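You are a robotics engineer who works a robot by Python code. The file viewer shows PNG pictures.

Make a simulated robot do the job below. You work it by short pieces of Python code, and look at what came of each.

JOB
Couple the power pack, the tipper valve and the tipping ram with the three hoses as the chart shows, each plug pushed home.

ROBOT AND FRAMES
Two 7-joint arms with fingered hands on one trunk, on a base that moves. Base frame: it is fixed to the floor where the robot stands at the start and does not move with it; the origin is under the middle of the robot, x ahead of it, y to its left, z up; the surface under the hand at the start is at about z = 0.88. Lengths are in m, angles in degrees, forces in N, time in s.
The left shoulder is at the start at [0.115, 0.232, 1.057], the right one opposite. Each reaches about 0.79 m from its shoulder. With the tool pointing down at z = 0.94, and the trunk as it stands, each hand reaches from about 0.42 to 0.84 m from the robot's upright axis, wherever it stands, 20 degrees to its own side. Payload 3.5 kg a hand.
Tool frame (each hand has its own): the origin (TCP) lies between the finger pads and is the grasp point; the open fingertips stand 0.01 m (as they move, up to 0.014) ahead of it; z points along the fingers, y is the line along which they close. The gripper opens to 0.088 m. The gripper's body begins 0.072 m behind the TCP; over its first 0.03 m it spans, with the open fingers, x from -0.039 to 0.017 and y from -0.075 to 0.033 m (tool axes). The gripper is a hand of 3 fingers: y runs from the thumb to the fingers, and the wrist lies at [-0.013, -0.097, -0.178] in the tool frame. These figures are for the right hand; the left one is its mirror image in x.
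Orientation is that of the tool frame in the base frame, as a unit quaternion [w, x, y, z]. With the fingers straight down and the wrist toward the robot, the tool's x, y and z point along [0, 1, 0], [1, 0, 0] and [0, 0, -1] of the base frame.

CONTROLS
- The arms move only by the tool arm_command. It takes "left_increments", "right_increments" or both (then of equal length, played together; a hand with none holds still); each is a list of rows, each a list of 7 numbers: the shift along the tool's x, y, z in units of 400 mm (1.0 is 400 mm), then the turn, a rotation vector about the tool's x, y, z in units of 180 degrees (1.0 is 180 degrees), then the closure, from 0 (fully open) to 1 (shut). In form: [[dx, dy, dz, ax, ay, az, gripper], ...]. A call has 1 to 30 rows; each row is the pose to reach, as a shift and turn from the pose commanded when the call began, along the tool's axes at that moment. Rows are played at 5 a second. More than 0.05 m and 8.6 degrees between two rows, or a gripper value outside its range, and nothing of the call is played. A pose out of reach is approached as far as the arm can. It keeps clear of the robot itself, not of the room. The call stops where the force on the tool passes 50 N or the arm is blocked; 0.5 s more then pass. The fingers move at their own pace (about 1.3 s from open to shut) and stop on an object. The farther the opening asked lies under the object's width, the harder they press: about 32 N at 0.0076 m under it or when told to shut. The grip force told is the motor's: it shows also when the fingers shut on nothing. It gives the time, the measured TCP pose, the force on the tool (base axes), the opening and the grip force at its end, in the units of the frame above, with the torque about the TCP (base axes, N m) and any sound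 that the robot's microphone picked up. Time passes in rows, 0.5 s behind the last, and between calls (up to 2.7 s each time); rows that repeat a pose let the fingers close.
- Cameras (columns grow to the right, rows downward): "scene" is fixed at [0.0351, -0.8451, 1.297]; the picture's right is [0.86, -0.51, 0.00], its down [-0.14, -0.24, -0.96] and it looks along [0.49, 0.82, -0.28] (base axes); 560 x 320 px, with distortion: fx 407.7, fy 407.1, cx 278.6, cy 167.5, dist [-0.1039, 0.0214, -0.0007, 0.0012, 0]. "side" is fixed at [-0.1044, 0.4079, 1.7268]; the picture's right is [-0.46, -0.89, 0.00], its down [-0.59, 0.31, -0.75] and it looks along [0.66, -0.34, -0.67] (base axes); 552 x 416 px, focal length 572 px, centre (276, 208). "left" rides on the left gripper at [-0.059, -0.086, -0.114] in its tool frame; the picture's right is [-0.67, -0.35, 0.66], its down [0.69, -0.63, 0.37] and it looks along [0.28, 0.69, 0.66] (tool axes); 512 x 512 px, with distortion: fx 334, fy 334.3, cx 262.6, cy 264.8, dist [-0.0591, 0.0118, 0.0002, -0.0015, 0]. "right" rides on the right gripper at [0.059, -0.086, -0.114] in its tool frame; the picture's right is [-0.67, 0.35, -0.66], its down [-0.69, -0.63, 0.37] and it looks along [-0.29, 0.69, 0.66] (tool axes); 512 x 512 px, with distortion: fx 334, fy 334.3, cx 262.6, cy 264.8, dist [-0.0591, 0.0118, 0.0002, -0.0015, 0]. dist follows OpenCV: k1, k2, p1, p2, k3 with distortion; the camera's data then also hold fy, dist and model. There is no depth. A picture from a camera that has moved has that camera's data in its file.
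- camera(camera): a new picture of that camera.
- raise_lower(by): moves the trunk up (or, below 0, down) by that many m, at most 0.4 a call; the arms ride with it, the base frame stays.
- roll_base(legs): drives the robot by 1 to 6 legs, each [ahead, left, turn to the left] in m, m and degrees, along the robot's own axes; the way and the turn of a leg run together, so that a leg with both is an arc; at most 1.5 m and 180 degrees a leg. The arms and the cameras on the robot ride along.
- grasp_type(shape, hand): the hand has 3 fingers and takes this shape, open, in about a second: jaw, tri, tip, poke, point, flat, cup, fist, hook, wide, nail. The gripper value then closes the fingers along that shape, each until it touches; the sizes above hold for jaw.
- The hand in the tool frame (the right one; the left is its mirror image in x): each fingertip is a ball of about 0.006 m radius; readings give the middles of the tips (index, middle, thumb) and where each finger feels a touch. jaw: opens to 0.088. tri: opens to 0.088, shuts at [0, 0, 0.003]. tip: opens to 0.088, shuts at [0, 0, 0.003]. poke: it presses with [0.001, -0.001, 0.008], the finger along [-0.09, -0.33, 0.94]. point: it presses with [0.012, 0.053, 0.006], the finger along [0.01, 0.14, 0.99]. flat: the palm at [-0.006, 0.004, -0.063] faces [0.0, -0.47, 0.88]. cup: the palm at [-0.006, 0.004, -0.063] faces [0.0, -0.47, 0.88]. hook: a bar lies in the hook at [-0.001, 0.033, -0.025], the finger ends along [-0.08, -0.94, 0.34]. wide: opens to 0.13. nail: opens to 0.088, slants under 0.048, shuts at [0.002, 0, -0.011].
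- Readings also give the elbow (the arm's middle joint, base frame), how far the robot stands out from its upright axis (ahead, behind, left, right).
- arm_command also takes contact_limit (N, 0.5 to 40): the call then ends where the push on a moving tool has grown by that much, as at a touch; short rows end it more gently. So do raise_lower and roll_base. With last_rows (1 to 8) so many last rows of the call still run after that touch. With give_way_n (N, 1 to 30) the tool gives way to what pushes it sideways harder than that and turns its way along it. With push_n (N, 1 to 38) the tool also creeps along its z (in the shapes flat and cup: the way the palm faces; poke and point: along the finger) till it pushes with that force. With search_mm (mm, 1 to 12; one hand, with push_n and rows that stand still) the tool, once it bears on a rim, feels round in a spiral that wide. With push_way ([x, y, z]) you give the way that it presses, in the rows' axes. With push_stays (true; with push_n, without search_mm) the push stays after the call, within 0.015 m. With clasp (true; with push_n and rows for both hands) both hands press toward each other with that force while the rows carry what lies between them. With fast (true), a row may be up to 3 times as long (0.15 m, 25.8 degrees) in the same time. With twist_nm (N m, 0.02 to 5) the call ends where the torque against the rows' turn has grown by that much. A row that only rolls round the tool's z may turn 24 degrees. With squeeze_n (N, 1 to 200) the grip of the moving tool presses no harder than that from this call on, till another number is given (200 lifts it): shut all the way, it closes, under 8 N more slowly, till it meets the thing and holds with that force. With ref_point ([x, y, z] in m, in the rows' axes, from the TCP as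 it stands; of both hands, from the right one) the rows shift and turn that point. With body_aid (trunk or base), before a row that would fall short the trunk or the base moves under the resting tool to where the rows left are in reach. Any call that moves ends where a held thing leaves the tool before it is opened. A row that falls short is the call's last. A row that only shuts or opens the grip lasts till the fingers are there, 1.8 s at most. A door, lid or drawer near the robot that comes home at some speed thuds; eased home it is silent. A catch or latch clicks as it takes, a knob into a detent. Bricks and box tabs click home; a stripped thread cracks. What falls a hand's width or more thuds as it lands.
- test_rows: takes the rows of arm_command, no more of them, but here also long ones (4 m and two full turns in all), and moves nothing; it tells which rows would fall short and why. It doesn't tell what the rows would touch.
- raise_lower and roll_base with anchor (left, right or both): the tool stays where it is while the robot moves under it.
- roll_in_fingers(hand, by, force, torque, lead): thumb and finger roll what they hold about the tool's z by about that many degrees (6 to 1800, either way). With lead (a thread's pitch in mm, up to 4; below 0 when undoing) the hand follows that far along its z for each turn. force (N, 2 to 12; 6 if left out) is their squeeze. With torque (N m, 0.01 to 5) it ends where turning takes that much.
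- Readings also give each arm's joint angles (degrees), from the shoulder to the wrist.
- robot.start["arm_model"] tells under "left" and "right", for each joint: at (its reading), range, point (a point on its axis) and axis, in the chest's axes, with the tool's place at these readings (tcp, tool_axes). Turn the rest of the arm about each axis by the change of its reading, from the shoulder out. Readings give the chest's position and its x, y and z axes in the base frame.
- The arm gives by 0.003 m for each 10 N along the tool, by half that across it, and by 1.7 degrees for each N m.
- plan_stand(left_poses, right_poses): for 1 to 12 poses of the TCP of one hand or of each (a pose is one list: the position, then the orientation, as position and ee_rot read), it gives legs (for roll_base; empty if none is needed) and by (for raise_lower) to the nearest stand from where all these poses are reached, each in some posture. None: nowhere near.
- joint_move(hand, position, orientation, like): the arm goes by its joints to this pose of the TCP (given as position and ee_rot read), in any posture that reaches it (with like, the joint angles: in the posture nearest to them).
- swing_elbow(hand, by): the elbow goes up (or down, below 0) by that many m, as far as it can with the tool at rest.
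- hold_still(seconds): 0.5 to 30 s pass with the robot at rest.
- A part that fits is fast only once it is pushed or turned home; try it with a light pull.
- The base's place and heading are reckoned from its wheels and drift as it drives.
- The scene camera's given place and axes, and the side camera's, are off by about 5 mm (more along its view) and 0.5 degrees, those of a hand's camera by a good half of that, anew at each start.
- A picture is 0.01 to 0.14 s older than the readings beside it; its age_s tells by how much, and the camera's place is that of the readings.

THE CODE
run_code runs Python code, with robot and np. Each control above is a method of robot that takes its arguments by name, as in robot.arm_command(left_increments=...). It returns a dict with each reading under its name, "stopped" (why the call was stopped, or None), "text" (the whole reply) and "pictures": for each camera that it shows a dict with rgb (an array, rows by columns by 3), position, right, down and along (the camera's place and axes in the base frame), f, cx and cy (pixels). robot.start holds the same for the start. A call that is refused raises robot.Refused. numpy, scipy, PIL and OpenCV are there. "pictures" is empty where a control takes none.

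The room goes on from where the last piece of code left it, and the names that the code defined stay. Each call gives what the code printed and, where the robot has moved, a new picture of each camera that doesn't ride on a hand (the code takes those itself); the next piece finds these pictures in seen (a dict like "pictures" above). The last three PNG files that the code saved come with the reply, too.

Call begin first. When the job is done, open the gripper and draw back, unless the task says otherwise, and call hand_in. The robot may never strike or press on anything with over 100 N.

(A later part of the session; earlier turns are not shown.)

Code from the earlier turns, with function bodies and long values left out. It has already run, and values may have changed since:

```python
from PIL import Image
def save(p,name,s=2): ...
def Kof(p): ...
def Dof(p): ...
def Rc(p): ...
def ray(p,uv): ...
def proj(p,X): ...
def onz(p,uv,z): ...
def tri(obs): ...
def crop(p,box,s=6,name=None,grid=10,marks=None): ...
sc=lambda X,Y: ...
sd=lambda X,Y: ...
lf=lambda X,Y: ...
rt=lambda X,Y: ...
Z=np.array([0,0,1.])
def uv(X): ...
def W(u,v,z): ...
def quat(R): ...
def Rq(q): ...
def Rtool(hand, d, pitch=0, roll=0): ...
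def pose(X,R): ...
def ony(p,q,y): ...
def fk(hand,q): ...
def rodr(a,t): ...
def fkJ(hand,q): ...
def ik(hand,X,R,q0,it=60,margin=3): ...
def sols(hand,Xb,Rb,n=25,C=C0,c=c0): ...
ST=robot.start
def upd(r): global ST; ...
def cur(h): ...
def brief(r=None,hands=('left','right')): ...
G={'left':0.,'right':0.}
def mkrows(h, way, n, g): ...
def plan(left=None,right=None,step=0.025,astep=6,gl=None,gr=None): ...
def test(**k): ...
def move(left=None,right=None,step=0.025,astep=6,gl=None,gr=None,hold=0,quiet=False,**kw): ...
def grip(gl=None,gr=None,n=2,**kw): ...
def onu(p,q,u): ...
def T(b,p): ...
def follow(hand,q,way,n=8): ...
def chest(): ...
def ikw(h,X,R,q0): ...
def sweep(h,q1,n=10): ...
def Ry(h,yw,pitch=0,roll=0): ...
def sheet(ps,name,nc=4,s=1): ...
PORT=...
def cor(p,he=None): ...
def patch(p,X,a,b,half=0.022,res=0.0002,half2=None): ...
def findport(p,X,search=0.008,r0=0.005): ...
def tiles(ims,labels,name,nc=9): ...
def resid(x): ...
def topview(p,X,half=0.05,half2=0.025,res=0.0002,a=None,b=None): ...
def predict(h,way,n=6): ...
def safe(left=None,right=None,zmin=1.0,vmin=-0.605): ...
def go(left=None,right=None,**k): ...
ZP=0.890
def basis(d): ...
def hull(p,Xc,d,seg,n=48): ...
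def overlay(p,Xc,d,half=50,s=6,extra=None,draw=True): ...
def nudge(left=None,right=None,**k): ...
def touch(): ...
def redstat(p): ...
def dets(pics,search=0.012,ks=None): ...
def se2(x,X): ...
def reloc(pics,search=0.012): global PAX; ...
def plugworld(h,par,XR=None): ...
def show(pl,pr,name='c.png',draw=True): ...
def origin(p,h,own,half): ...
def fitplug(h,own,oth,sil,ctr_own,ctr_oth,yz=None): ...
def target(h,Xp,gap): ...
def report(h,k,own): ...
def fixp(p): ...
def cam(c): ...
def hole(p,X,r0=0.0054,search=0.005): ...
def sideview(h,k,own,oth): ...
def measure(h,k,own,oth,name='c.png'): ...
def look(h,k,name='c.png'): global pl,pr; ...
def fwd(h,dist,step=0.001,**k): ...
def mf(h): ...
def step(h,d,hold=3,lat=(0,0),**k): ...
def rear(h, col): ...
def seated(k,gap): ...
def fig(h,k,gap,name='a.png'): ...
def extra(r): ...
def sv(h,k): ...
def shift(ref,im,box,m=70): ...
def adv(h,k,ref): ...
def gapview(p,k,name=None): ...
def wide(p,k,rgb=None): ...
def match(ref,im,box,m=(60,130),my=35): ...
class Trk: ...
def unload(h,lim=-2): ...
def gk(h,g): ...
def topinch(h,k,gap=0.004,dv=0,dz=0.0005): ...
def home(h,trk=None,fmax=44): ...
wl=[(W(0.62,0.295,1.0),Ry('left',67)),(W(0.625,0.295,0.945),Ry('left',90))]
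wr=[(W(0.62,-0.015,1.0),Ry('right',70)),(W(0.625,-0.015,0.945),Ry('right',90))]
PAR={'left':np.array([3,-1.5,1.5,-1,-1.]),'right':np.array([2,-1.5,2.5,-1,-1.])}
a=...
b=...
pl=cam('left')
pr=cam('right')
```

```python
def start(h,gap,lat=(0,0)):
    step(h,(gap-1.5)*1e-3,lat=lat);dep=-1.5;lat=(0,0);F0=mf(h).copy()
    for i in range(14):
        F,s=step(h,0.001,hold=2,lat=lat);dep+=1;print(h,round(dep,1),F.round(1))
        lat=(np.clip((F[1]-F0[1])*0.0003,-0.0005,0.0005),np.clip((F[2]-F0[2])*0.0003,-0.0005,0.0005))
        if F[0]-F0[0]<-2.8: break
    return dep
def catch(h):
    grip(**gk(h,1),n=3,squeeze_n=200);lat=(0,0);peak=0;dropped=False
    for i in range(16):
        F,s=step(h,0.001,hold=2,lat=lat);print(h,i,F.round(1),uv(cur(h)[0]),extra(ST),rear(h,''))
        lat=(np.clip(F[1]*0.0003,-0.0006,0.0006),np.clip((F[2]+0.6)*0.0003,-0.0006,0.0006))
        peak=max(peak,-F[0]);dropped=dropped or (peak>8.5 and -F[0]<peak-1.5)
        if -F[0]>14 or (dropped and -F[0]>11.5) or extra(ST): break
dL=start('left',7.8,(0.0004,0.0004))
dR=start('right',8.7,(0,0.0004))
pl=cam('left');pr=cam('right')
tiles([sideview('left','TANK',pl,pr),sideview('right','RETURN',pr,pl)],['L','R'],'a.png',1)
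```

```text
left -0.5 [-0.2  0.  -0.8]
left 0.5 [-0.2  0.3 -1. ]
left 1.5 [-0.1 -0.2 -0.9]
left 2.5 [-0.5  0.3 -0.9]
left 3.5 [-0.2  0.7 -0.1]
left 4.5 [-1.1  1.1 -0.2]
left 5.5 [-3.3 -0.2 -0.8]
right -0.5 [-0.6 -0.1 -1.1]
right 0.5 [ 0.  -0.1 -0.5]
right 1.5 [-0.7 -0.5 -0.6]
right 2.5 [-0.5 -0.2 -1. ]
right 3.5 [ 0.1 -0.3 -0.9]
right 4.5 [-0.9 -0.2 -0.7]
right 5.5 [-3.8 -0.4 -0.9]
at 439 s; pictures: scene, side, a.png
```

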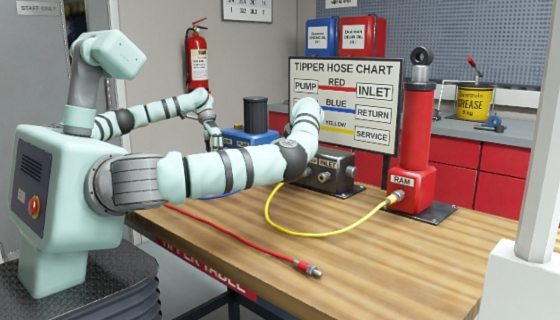

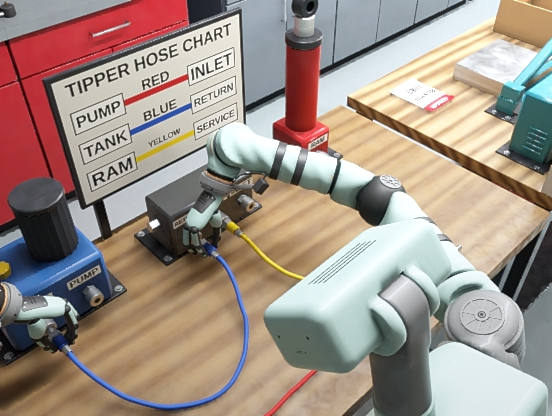

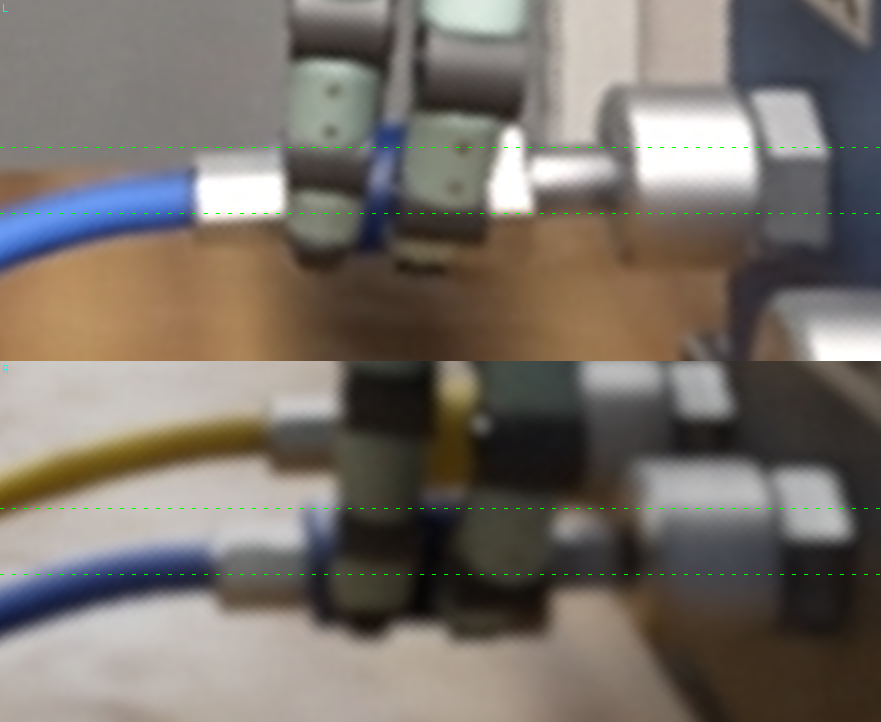

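```python
step('left',0,lat=(0,0.001),hold=1);catch('left');unload('left')
step('right',0,lat=(0,0.001),hold=1);catch('right');unload('right')
pl=cam('left');pr=cam('right');touch()
tiles([sideview('left','TANK',pl,pr),sideview('right','RETURN',pr,pl)],['L','R'],'a.png',1)
```

```text
left 0 [-4.5 -0.3 -1. ] [0.6568 0.2979 0.9432] [] (np.float64(-27.8), np.float64(-14.2))
left 1 [-5.9 -0.3 -0.8] [0.6571 0.2975 0.9432] [] (np.float64(-27.8), np.float64(-14.2))
left 2 [-8.  -0.1 -1.1] [0.6576 0.2969 0.9427] [] (np.float64(-28.0), np.float64(-14.4))
left 3 [-8.   0.2 -0.6] [0.6577 0.2973 0.9423] [] (np.float64(-28.2), np.float64(-14.2))
left 4 [-8.4  0.8 -0.5] [0.6605 0.2965 0.9423] [] (np.float64(-28.2), np.float64(-14.2))
left 5 [-6.2  2.3 -0.4] [0.662  0.2971 0.942 ] [] (np.float64(-27.4), np.float64(-14.0))
left 6 [-7.2  2.8 -1.1] [0.6624 0.2972 0.9425] [] (np.float64(-27.2), np.float64(-13.6))
left 7 [-7.3  2.8 -0.8] [0.6625 0.2981 0.9424] [] (np.float64(-27.4), np.float64(-13.8))
left 8 [-10.2   0.9   0.2] [0.6631 0.2984 0.9425] [] (np.float64(-27.6), np.float64(-14.2))
left 9 [-11.2   1.   -0.9] [0.6646 0.2976 0.9433] [] (np.float64(-27.8), np.float64(-14.4))
left 10 [-11.9   0.5  -0.1] [0.6647 0.2975 0.9429] [] (np.float64(-28.4), np.float64(-14.8))
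left 11 [-13.3  -0.4  -0.8] [0.6644 0.298  0.9428] [] (np.float64(-28.6), np.float64(-15.0))
left 12 [-15.   -1.   -0.3] [0.6645 0.2978 0.9426] [] (np.float64(-28.6), np.float64(-15.0))
unloaded [-1.4 -1.1 -0.4]
right 0 [-2.6  0.1 -0.8] [ 0.6581 -0.0065  0.9433] [] (np.float64(-28.2), np.float64(-14.4))
right 1 [-5.1  0.6 -1. ] [ 0.6602 -0.008   0.945 ] [] (np.float64(-28.6), np.float64(-14.8))
right 2 [-7.5  0.8 -1.4] [ 0.6607 -0.0067  0.9434] [] (np.float64(-28.8), np.float64(-14.8))
right 3 [-9.1 -0.4 -0.9] [ 0.6608 -0.0079  0.9436] [] (np.float64(-29.2), np.float64(-15.2))
right 4 [-10.7  -0.3  -1.1] [ 0.6612 -0.0075  0.9433] [] (np.float64(-29.4), np.float64(-15.6))
right 5 [-7.5  0.  -1.1] [ 0.6639 -0.0068  0.9429] [] (np.float64(-29.2), np.float64(-15.2))
right 6 [-7.  -0.1 -0.5] [ 0.6655 -0.0079  0.9427] [] (np.float64(-28.8), np.float64(-14.8))
right 7 [-7.6 -1.  -0.5] [ 0.6651 -0.0082  0.9423] [] (np.float64(-28.8), np.float64(-15.0))
right 8 [-8.5 -0.4 -0.8] [ 0.665  -0.008   0.9425] [] (np.float64(-28.4), np.float64(-14.6))
right 9 [-12.8  -0.8   0.1] [ 0.6671 -0.0069  0.9424] [] (np.float64(-29.0), np.float64(-15.0))
unloaded [ 1.8 -1.6 -0.5]
left w 0.0093 gf 31.9 tips [[-0.0049, 0.01, 0.0027], [0.0093, 0.0106, 0.0031], [-0.0007, -0.0147, 0.0024]] touch [[-0.0054, 0.0086, 0.0027], [0.0097, 0.0082, 0.0028], [-0.0016, -0.0109, 0.0016]]
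right w 0.0079 gf 32.2 tips [[0.0055, 0.0096, 0.0038], [-0.0084, 0.0098, 0.0026], [-0.0014, -0.0144, 0.0015]] touch [[0.0045, 0.0073, 0.004], [-0.009, 0.0075, 0.003], [-0.0018, -0.0119, 0.0022]]
at 462 s; pictures: scene, side, a.png
```

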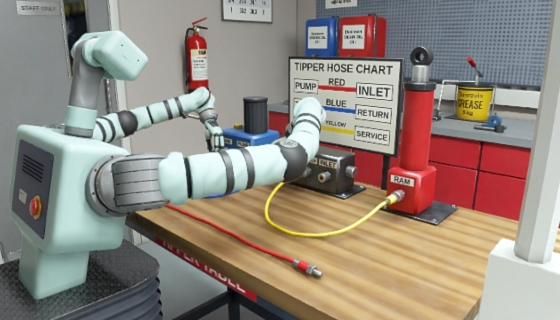

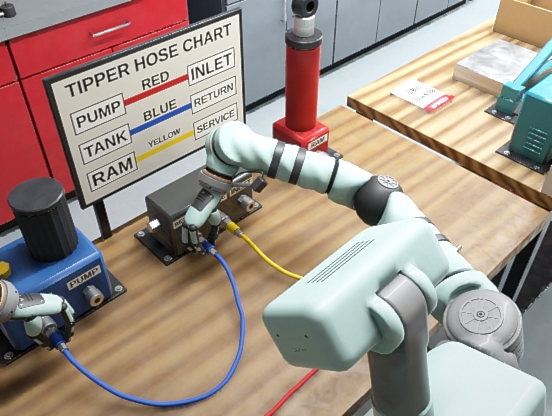

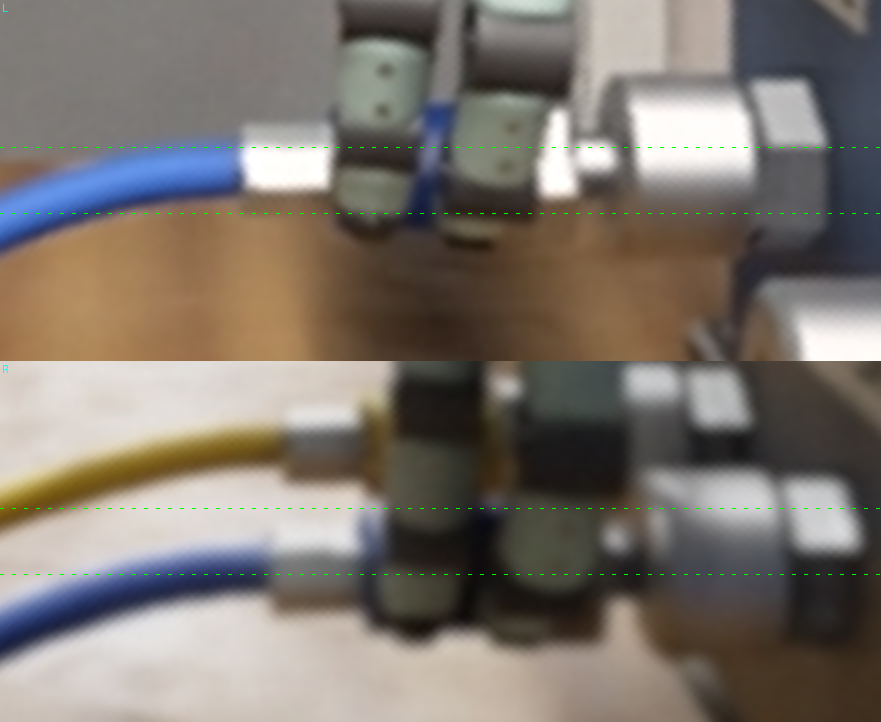

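```python
def topinch(h,dz=-0.0017):
    X,R=cur(h);Xc=fixp(cam(h))['X'];X=(X+Xc)/2
    rr=rear(h,'');sh=(PAR[h][0]+rr[1]+2.0)*1e-3   # shoulder ahead of the TCP (m)
    Xp=X+(sh-0.0075)*PAX+dz*Z;print('pinch at',uv(Xp),rr)
    grip(**gk(h,0.6),n=3)
    nudge(**{h:(-0.012,0,0.05)},step=0.008,quiet=True)
    upd(robot.grasp_type(shape='tip',hand=h));G[h]=0
    grip(**gk(h,0.64),n=4)
    move(**{h:(Xp+0.02*Z,Rtool(h,PAX))},step=0.008,quiet=True,hold=2)
    move(**{h:(Xp,Rtool(h,PAX))},step=0.003,contact_limit=3)
    for i in range(3):
        grip(**gk(h,1),n=4,squeeze_n=14);t=ST[h+'_touch'];print('touch',t,mf(h).round(1),ST[h+'_gripper_width'])
        zt=np.mean([x[2] for x in t if x])
        if zt<0.0024: break
        grip(**gk(h,0.7),n=2);step(h,0,lat=(0,-0.0015),hold=2)
topinch('left')
trk=Trk('left','TANK',(590,100,760,340),(880,80,1180,260));trk();trk.save('b.png')
```

```text
pinch at [0.6475 0.298  0.9402] (np.float64(-27.4), np.float64(-13.8))
t 471.9 stopped: None base [0.0154, 0.1086, 17.0]
  left uvz [0.648  0.2987 0.9396] F(uvz) [ 0.3 -0.2 -0.6] T [0.03 0.03 0.02] w 0.0305 gf 0.0 q [88.8, 57.9, -49.2, 71.9, 146.0, -103.1, -24.4] elb [0.401 0.51  1.051]
touch [[-0.0008, 0.0047, 0.002], None, [0.0, -0.007, -0.0003]] [-0.2  0.3 -0. ] 0.0055
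at 474 s; pictures: scene, side, b.png
```

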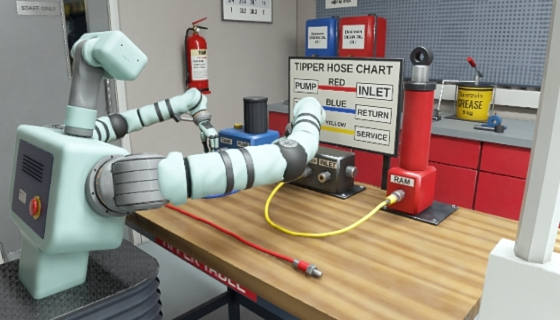

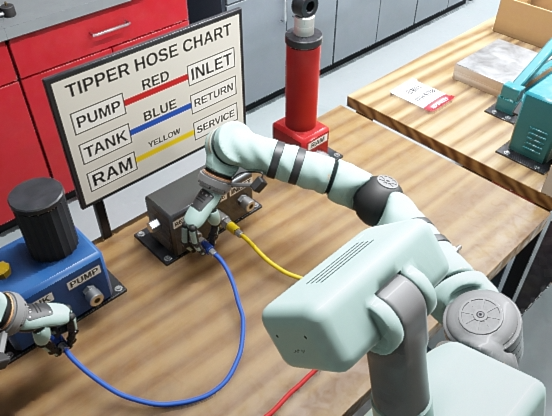

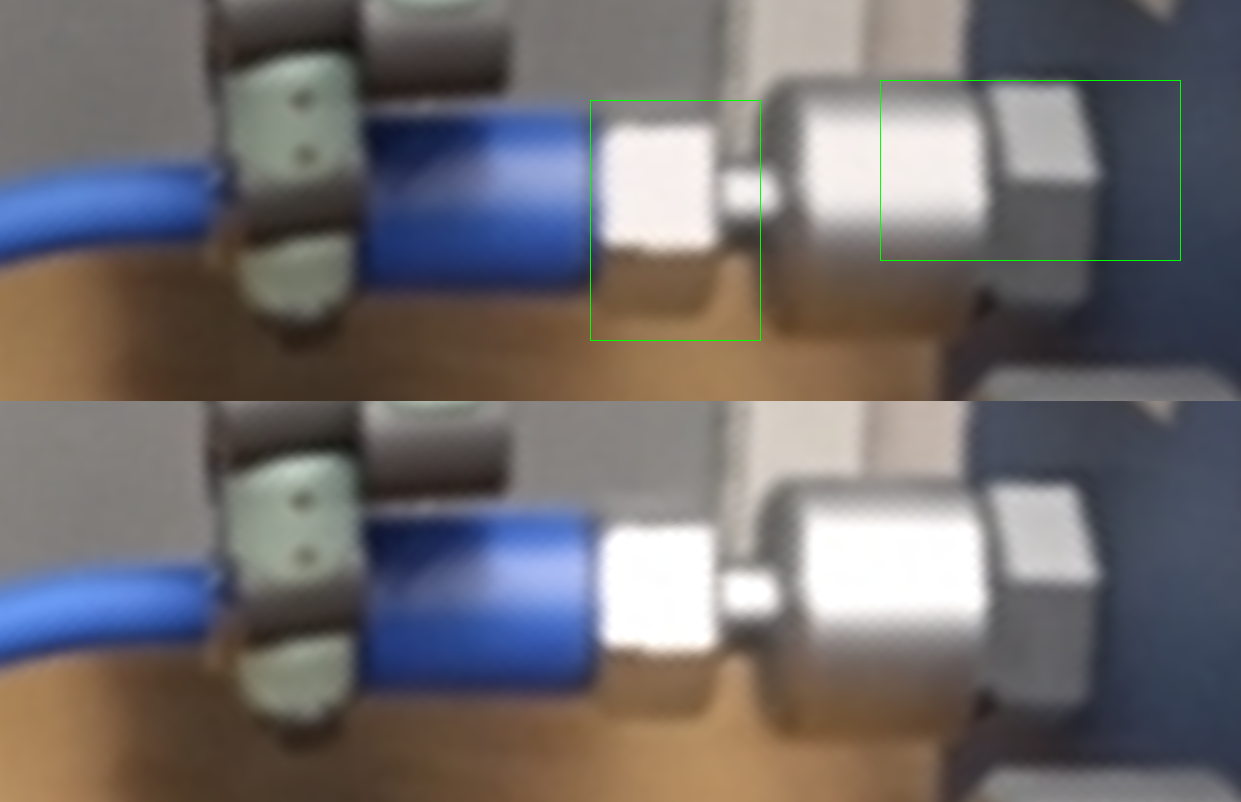

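```python
e=home('left',trk);trk.save('b.png')
```

```text
0 [-3.5  0.5  0.2] [ 0.2 -0.4] [] 0.006 [[-0.0029, 0.0054, 0.0022], None, [-0.0014, -0.0068, 0.0005]]
1 [-6.9  1.  -0.2] [ 0.2 -0.4] [] 0.006 [[-0.0032, 0.0047, 0.0019], None, [-0.0017, -0.0065, -0.0001]]
2 [-10.8   0.6   0.1] [ 0.4 -0.3] [] 0.0057 [[-0.0012, 0.0053, 0.0021], None, [-0.0019, -0.0062, 0.0019]]
3 [-16.4  -0.1   0.4] [ 0.9 -0.4] [] 0.0072 [[-0.0022, 0.0056, 0.002], None, [-0.0033, -0.0056, 0.0004]]
4 [-20.3  -0.9   0.1] [ 1.1 -0.3] [] 0.0062 [[-0.002, 0.0059, 0.0018], None, [-0.0029, -0.0054, -0.0003]]
5 [-25.2  -0.1   0. ] [ 1.3 -0.3] [] 0.0062 [[-0.0007, 0.006, 0.0011], None, [-0.004, -0.0054, -0.0003]]
6 [-27.8   0.1   0.2] [ 1.6 -0.3] [] 0.0062 [[-0.0017, 0.0064, 0.0029], None, [-0.0045, -0.0062, 0.0001]]
7 [-31.    0.7  -0.3] [ 1.9 -0.4] [] 0.0062 [[-0.0025, 0.006, 0.0022], None, [-0.0045, -0.0061, -0.0005]]
8 [-30.5   0.5   0.5] [ 2.1 -0.3] [] 0.0061 [[-0.0017, 0.0055, 0.0034], None, [-0.003, -0.0056, -0.0008]]
9 [-32.4   0.4  -0. ] [ 2.  -0.3] [] 0.0061 [[-0.0016, 0.0065, 0.0028], None, [-0.0042, -0.0067, -0.0002]]
10 [-34.6  -0.7  -0.4] [ 2.3 -0.3] [] 0.0062 [[-0.0024, 0.0073, 0.0036], None, [-0.0056, -0.0058, -0.0003]]
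11 [-27.6   0.2   0.2] [ 5.8 -0.2] ['heard: snap'] 0.0062 [[-0.0021, 0.0057, 0.0029], None, [-0.0042, -0.0069, -0.0012]]
at 484 s; pictures: scene, side, b.png
```

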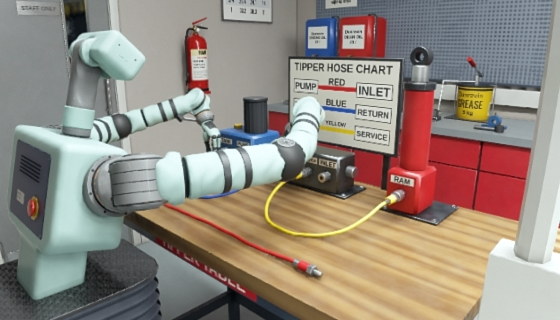

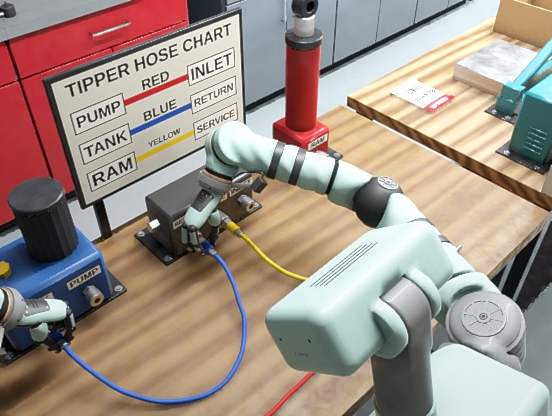

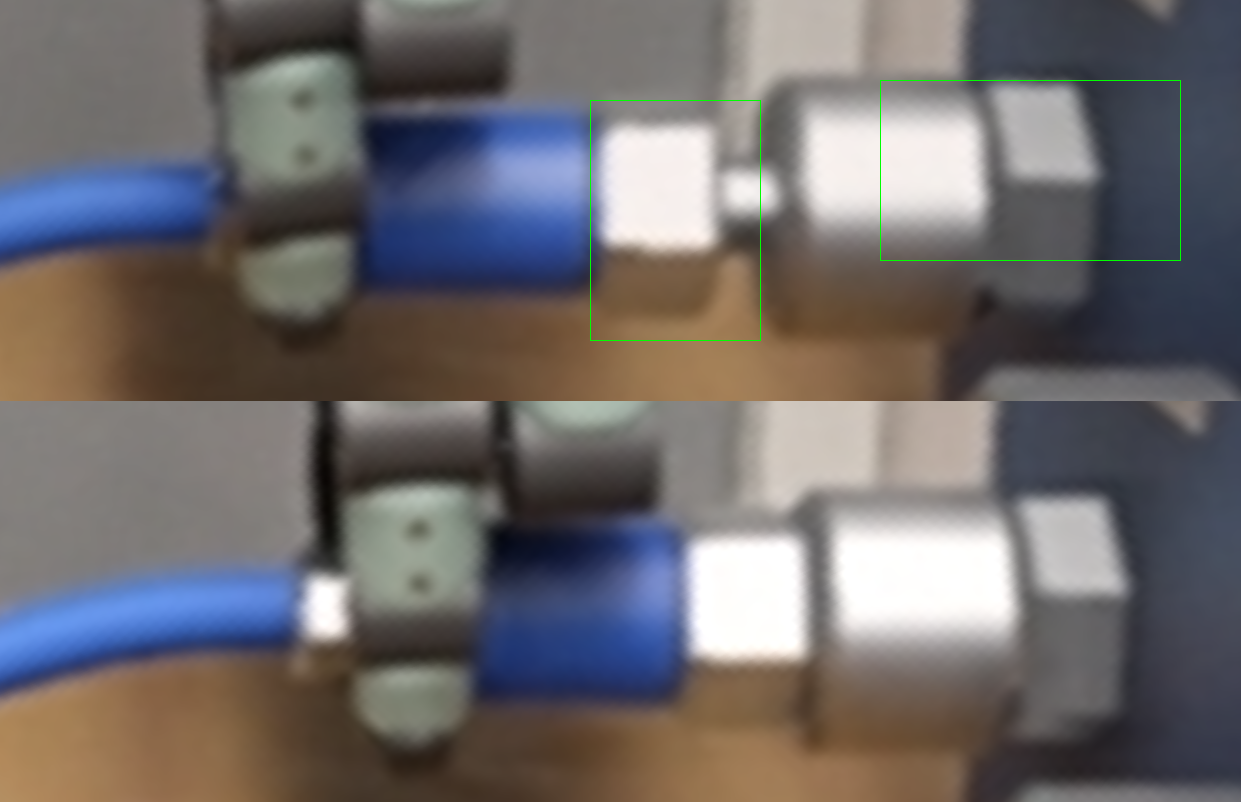

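```python
unload('left');grip(gl=0.6,n=3)
nudge(left=(-0.012,0,0.03),step=0.008,quiet=True)
pr=cam('right');g1=gapview(pr,'TANK')
topinch('right')
trk=Trk('right','RETURN',(600,100,770,340),(900,80,1190,260))
t=ST['right_touch']
if t and t[0] and t[2] and ST['right_gripper_width']<0.011: e=home('right',trk)
trk();trk.save('b.png');Image.fromarray(g1).save('a.png')
```

```text
unloaded [ 0.4  0.4 -0.8]
pinch at [ 0.6456 -0.0069  0.9407] (np.float64(-27.6), np.float64(-13.8))
t 502.3 stopped: None base [0.0154, 0.1086, 17.0]
  right uvz [ 0.6434 -0.0066  0.9414] F(uvz) [ 0.4  0.9 -0.6] T [ 0.   -0.02  0.01] w 0.0317 gf 0.1 q [91.7, 53.3, -52.1, 76.8, 139.5, -94.6, -17.2] elb [ 0.428 -0.268  1.051]
touch [[0.0025, 0.0015, 0.0045], None, [0.0004, -0.0101, 0.0035]] [ 0.  -0.3  1. ] 0.0039
touch [[0.0026, 0.0029, 0.003], None, [0.0, -0.0106, 0.0026]] [ 0.5 -0.1  0.6] 0.008
touch [[0.0022, 0.0008, -0.0017], None, [0.0011, -0.0082, -0.0036]] [-0.3 -0.4  0. ] 0.0051
0 [-5.5 -2.1 -0.6] [-0.1  0. ] [] 0.005 [[0.0021, 0.0, -0.0019], None, [0.0013, -0.0096, -0.003]]
1 [-9.  -1.7 -0. ] [ 0.  -0.1] [] 0.0051 [[0.0025, 0.0008, -0.0024], None, [0.0009, -0.0099, -0.0031]]
2 [-11.9  -2.6  -1.8] [ 0.1 -0.1] [] 0.0051 [[0.0006, 0.001, -0.0003], None, [0.0027, -0.0103, -0.0026]]
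3 [-15.1  -1.   -0.4] [ 0.2 -0.1] [] 0.0046 [[0.0005, 0.0002, -0.0007], None, [0.0019, -0.0104, -0.0023]]
4 [-22.    0.1  -1.2] [0.3 0. ] [] 0.0046 [[-0.0006, 0.0013, 0.0004], None, [0.0032, -0.0103, -0.0019]]
5 [-26.3   0.9  -1.3] [0.4 0. ] [] 0.0046 [[0.0001, 0.0014, -0.0003], None, [0.0025, -0.0106, -0.002]]
6 [-26.4   1.2  -2.7] [1.5 0.3] [] 0.0046 [[-0.0001, 0.0006, -0.0002], None, [0.0033, -0.0101, -0.0026]]
7 [-27.1  -0.   -1.9] [1.7 0.4] [] 0.0046 [[0.0003, 0.0015, -0.0001], None, [0.0026, -0.0102, -0.0029]]
8 [-28.5   1.   -1.5] [2.5 0.6] [] 0.0046 [[0.0001, 0.001, -0.0002], None, [0.0029, -0.0098, -0.0031]]
9 [-30.2   0.5  -2. ] [2.7 0.6] [] 0.0046 [[-0.0001, 0.0011, 0.0002], None, [0.0032, -0.0096, -0.0017]]
10 [-31.3  -0.4  -1.1] [3.1 0.7] [] 0.0046 [[0.0, -0.0006, 0.0002], None, [0.0045, -0.0101, -0.0025]]
11 [-31.9   1.   -1.3] [3.6 0.8] [] 0.0046 [[0.0013, 0.0004, -0.0002], None, [0.004, -0.01, -0.0035]]
12 [-35.4   0.8  -2.7] [3.8 0.8] [] 0.0046 [[0.0013, -0.0001, 0.0004], None, [0.0033, -0.011, -0.0029]]
13 [-30.   -0.2  -1. ] [6.4 0.8] ['heard: snap'] 0.0046 [[0.0011, 0.0009, 0.0005], None, [0.004, -0.011, -0.0045]]
at 525 s; pictures: scene, side, b.png, a.png
```

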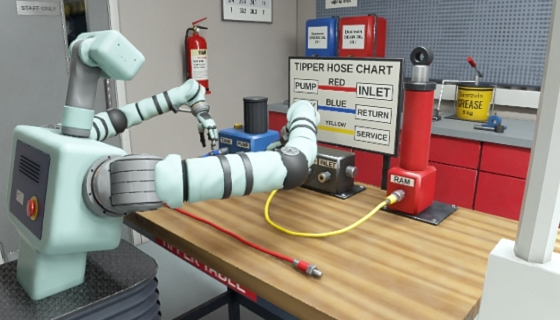

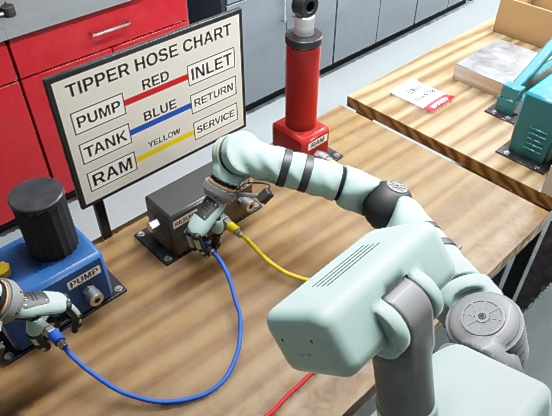

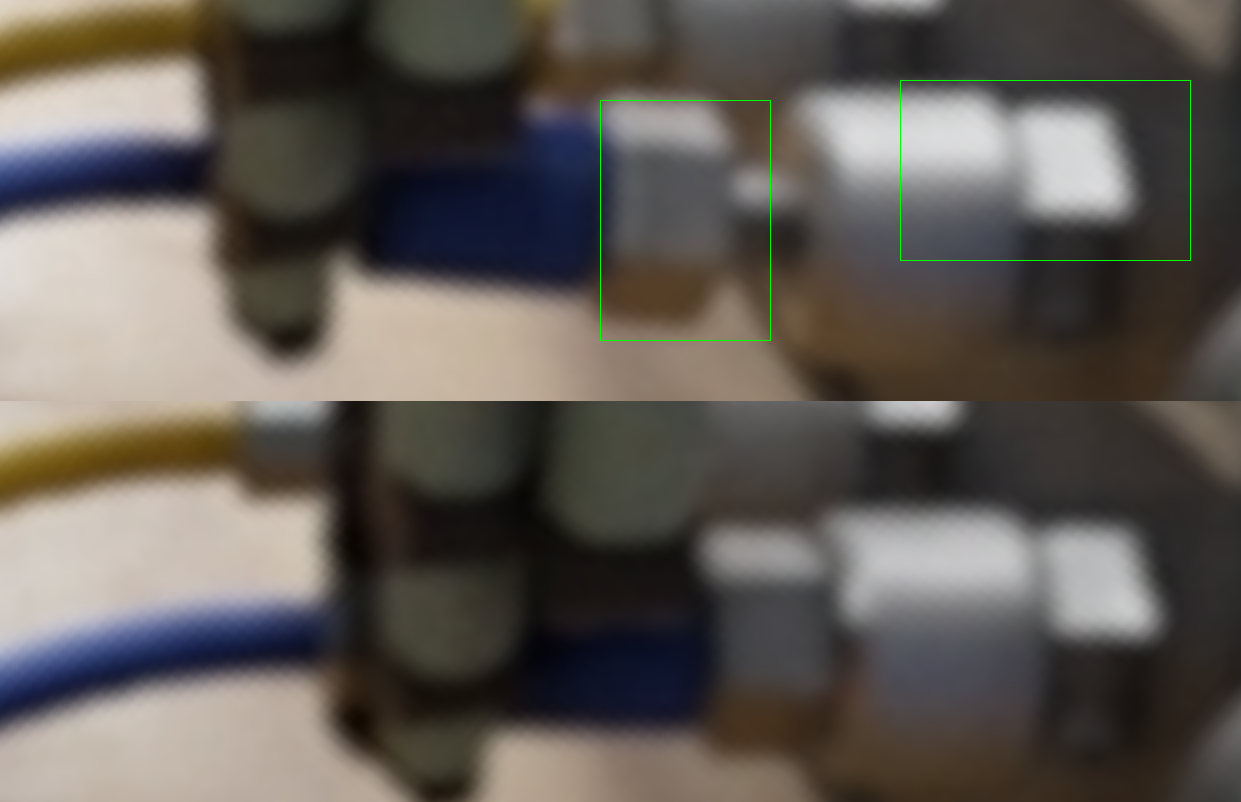

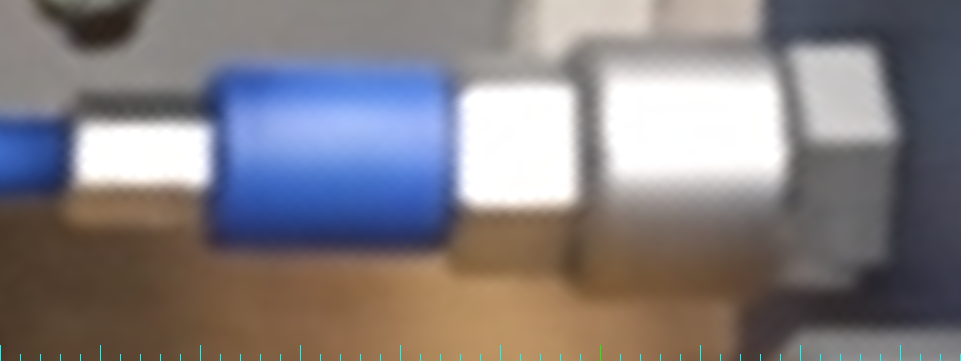

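```python
unload('right');grip(gr=0.6,n=3)
nudge(right=(-0.012,0,0.055),step=0.008,quiet=True)
pl=cam('left');Image.fromarray(gapview(pl,'RETURN')).save('a.png')
go(left=[(W(0.62,0.31,1.0),Ry('left',70)),(W(0.57,0.34,1.02),Ry('left',20))],right=[(W(0.61,-0.04,1.03),Ry('right',70)),(W(0.57,-0.18,1.02),Ry('right',20))],astep=6)
for h in ['left','right']: upd(robot.grasp_type(shape='jaw',hand=h));G[h]=0
r=upd(robot.roll_base(legs=[[-0.195,0,-0.6],[0,-0.09,0]]));brief()
go(left=(W(0.335,0.265,0.97),Ry('left',0)),right=(W(0.335,-0.39,0.97),Ry('right',0)),gl=0.5,gr=0.5,hold=3)
pl=cam('left');pr=cam('right');sheet([pl,pr],'b.png',2,1.5)
tiles([topview(pl,W(0.355,0.234,ZP)),topview(pr,W(0.352,-0.376,ZP))],['rL','rR'],'c.png',2)
```

```text
unloaded [-1.7 -0.3 -0.4]
left pred elbow min [0.299 0.515 1.065] max [0.402 0.595 1.131] margin 17 err 0.0002 q [ 98.  88. -57. 116. 114. -84.  60.]
right pred elbow min [ 0.265 -0.401  1.079] max [ 0.427 -0.273  1.135] margin 21 err 0.0003 q [ 94.  97. -56. 115. 118. -79.  49.]
t 535.9 stopped: None base [0.0154, 0.1086, 17.0]
  left uvz [0.5696 0.3406 1.0201] F(uvz) [-0.  -0.7  0.4] T [-0.    0.02  0.02] w 0.0341 gf 0.1 q [96.8, 87.8, -55.1, 116.4, 113.9, -84.5, 60.3] elb [0.296 0.597 1.13 ]
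  right uvz [ 0.5708 -0.1788  1.0197] F(uvz) [ 0.3 -0.2  0.4] T [ 0.01 -0.03  0.02] w 0.0372 gf 0.1 q [93.6, 97.3, -55.8, 114.7, 118.1, -79.4, 48.9] elb [ 0.261 -0.399  1.136]
t 540.6 stopped: None base [-0.1532, -0.0341, 16.3]
  left uvz [0.3744 0.2401 1.0196] F(uvz) [ 0.1  0.2 -0.7] T [ 0.02 -0.02 -0.04] w 0.0813 gf 0.1 q [96.8, 87.7, -55.2, 116.3, 114.3, -84.7, 60.2] elb [0.104 0.501 1.129]
  right uvz [ 0.3699 -0.2793  1.0195] F(uvz) [0.1 0.4 0.8] T [ 0.   -0.03  0.  ] w 0.0833 gf 0.1 q [93.4, 97.5, -55.7, 114.9, 117.7, -78.9, 48.6] elb [ 0.056 -0.499  1.136]
left pred elbow min [0.074 0.501 1.129] max [0.1   0.513 1.131] margin 13 err 0.0 q [ 94.  94. -60. 131. 102. -88.  91.]
right pred elbow min [-0.029 -0.509  1.137] max [ 0.045 -0.502  1.154] margin 25 err 0.0 q [ 83. 115. -62. 119. 108. -64.  51.]
t 542.7 stopped: None base [-0.1532, -0.0339, 16.3]
  left uvz [0.3348 0.2675 0.9714] F(uvz) [-0.1 -1.   0.7] T [0.02 0.02 0.  ] w 0.0428 gf 0.0 q [93.8, 95.0, -59.6, 131.5, 102.7, -88.1, 90.6] elb [0.07  0.515 1.134]
  right uvz [ 0.3331 -0.3893  0.969 ] F(uvz) [-0.5  0.3 -0.5] T [-0.04 -0.01  0.  ] w 0.0436 gf 0.0 q [81.9, 116.2, -60.6, 120.4, 108.2, -63.5, 51.5] elb [-0.035 -0.508  1.157]
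at 543 s; pictures: scene, side, a.png, b.png, c.png
```

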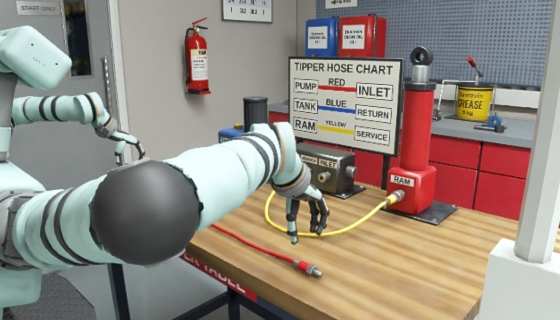

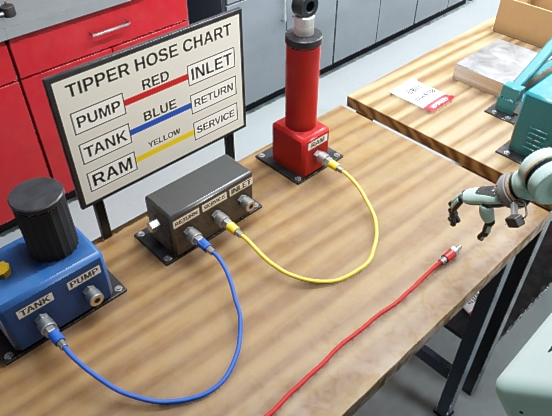

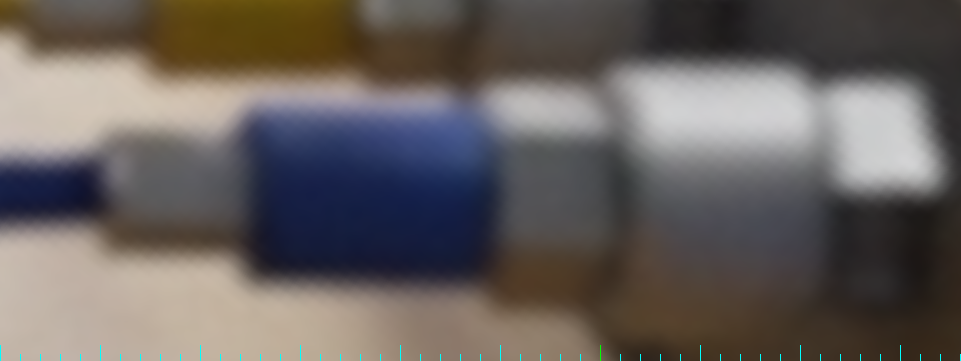

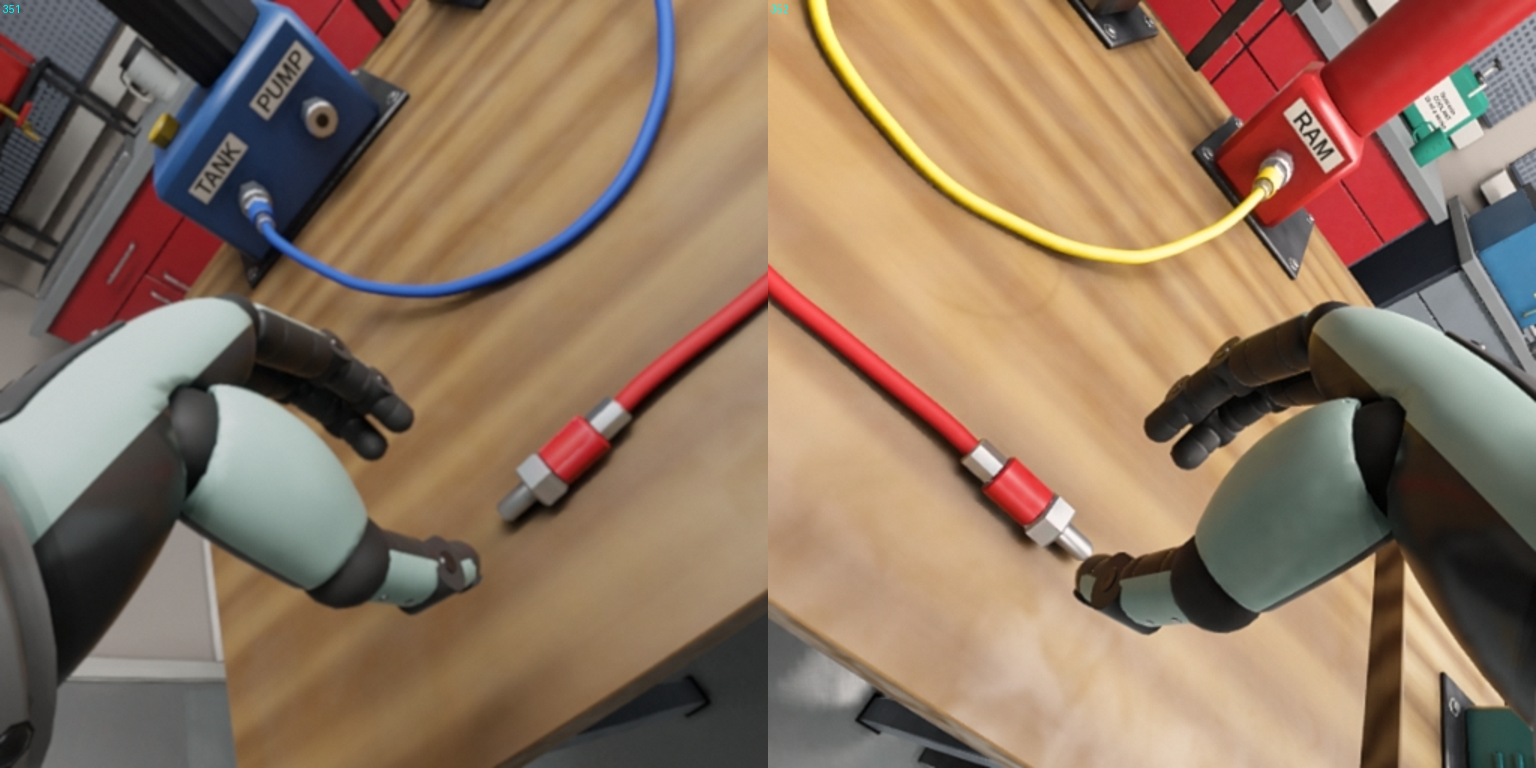

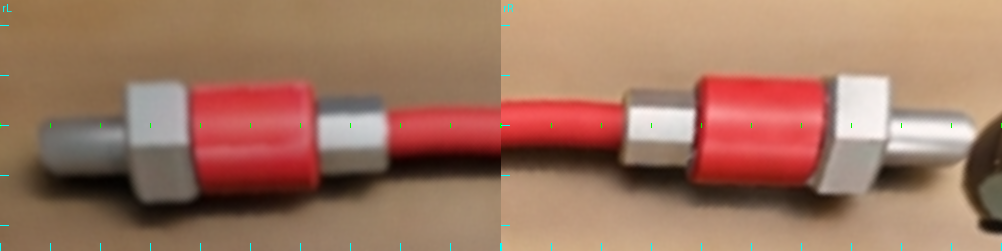

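```python
gL=W(0.3524+0.001,0.2332-0.002,0);gR=W(0.3508+0.001,-0.3779+0.002,0);RL=Ry('left',-2.7);RR=Ry('right',-2.1)
go(left=[(gL+0.93*Z,RL),(gL+0.906*Z,RL)],right=[(gR+0.93*Z,RR),(gR+0.906*Z,RR)],step=0.012,hold=2)
move(left=(gL+0.8925*Z,RL),right=(gR+0.8925*Z,RR),step=0.002,contact_limit=2.5)
grip(gl=1,gr=1,n=4,squeeze_n=11);touch()
nudge(left=(0,-0.003,0.04),right=(0,0.003,0.04),step=0.008,hold=2);touch()
pl=cam('left');pr=cam('right');sheet([pl,pr],'a.png',2,1.5)
```

```text
left pred elbow min [0.079 0.493 1.098] max [0.123 0.511 1.129] margin 13 err 0.0003 q [ 89.  83. -65. 130.  88. -90. 103.]
right pred elbow min [-0.025 -0.513  1.137] max [ 0.003 -0.51   1.154] margin 23 err 0.0003 q [ 76. 109. -65. 121.  92. -58.  63.]
t 545.1 stopped: None base [-0.1532, -0.0339, 16.3]
  left uvz [0.3535 0.23   0.9043] F(uvz) [ 0.4 -0.   0.1] T [-0.   -0.01  0.  ] w 0.0428 gf 0.0 q [89.3, 82.7, -65.1, 130.9, 89.5, -91.6, 104.5] elb [0.124 0.492 1.099]
  right uvz [ 0.3544 -0.3763  0.9066] F(uvz) [0.6 0.5 0.2] T [ 0.   -0.03  0.02] w 0.0436 gf 0.0 q [75.7, 109.6, -63.5, 121.1, 92.7, -56.9, 60.7] elb [-0.002 -0.511  1.138]
t 547.2 stopped: None base [-0.1532, -0.0339, 16.3]
  left uvz [0.3539 0.2301 0.8917] F(uvz) [0. 0. 0.] T [ 0.01 -0.01 -0.01] w 0.0428 gf 0.0 q [87.2, 82.6, -65.5, 131.5, 86.0, -90.3, 105.0] elb [0.124 0.495 1.092]
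  right uvz [ 0.3522 -0.3742  0.8927] F(uvz) [ 0.3  0.5 -0.8] T [0.02 0.06 0.04] w 0.0436 gf 0.0 q [74.1, 109.2, -64.3, 122.2, 88.7, -55.6, 63.9] elb [-0.001 -0.51   1.14 ]
left w 0.0133 gf 11.1 tips [[-0.0063, 0.0114, 0.0029], [0.0093, 0.0122, 0.0035], [0.0004, -0.0139, 0.0033]] touch [[-0.006, 0.0084, 0.0028], [0.0085, 0.0078, 0.0035], [0.0001, -0.0102, 0.0036]]
right w 0.0137 gf 10.7 tips [[0.0049, 0.0115, 0.0048], [-0.0102, 0.0112, 0.0032], [0.0004, -0.0153, 0.0027]] touch [[0.0035, 0.008, 0.0042], [-0.0098, 0.0077, 0.0026], [0.0007, -0.0105, 0.0019]]
t 551.3 stopped: None base [-0.1532, -0.0339, 16.3]
  left uvz [0.3528 0.229  0.9335] F(uvz) [ 0.3 -0.6 -1. ] T [-0.02 -0.02  0.02] w 0.0132 gf 10.9 q [93.0, 83.4, -63.5, 130.4, 94.8, -94.2, 104.1] elb [0.124 0.493 1.11 ]
  right uvz [ 0.3517 -0.3718  0.9338] F(uvz) [-0.4 -0.1 -0.7] T [ 0.01 -0.    0.05] w 0.0137 gf 10.9 q [77.7, 110.4, -60.5, 121.5, 97.6, -62.2, 61.8] elb [-0.007 -0.507  1.143]
left w 0.0132 gf 10.9 tips [[-0.0063, 0.0114, 0.0029], [0.0093, 0.0122, 0.0035], [0.0004, -0.0139, 0.0033]] touch [[-0.0061, 0.0096, 0.0032], [0.0083, 0.0071, 0.0022], [-0.0001, -0.0101, 0.0026]]
right w 0.0137 gf 10.9 tips [[0.0049, 0.0115, 0.0048], [-0.0102, 0.0112, 0.0032], [0.0004, -0.0153, 0.0027]] touch [[0.0049, 0.0081, 0.0047], [-0.0108, 0.0075, 0.0027], [-0.0001, -0.0111, 0.0017]]
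at 551 s; pictures: scene, side, a.png
```

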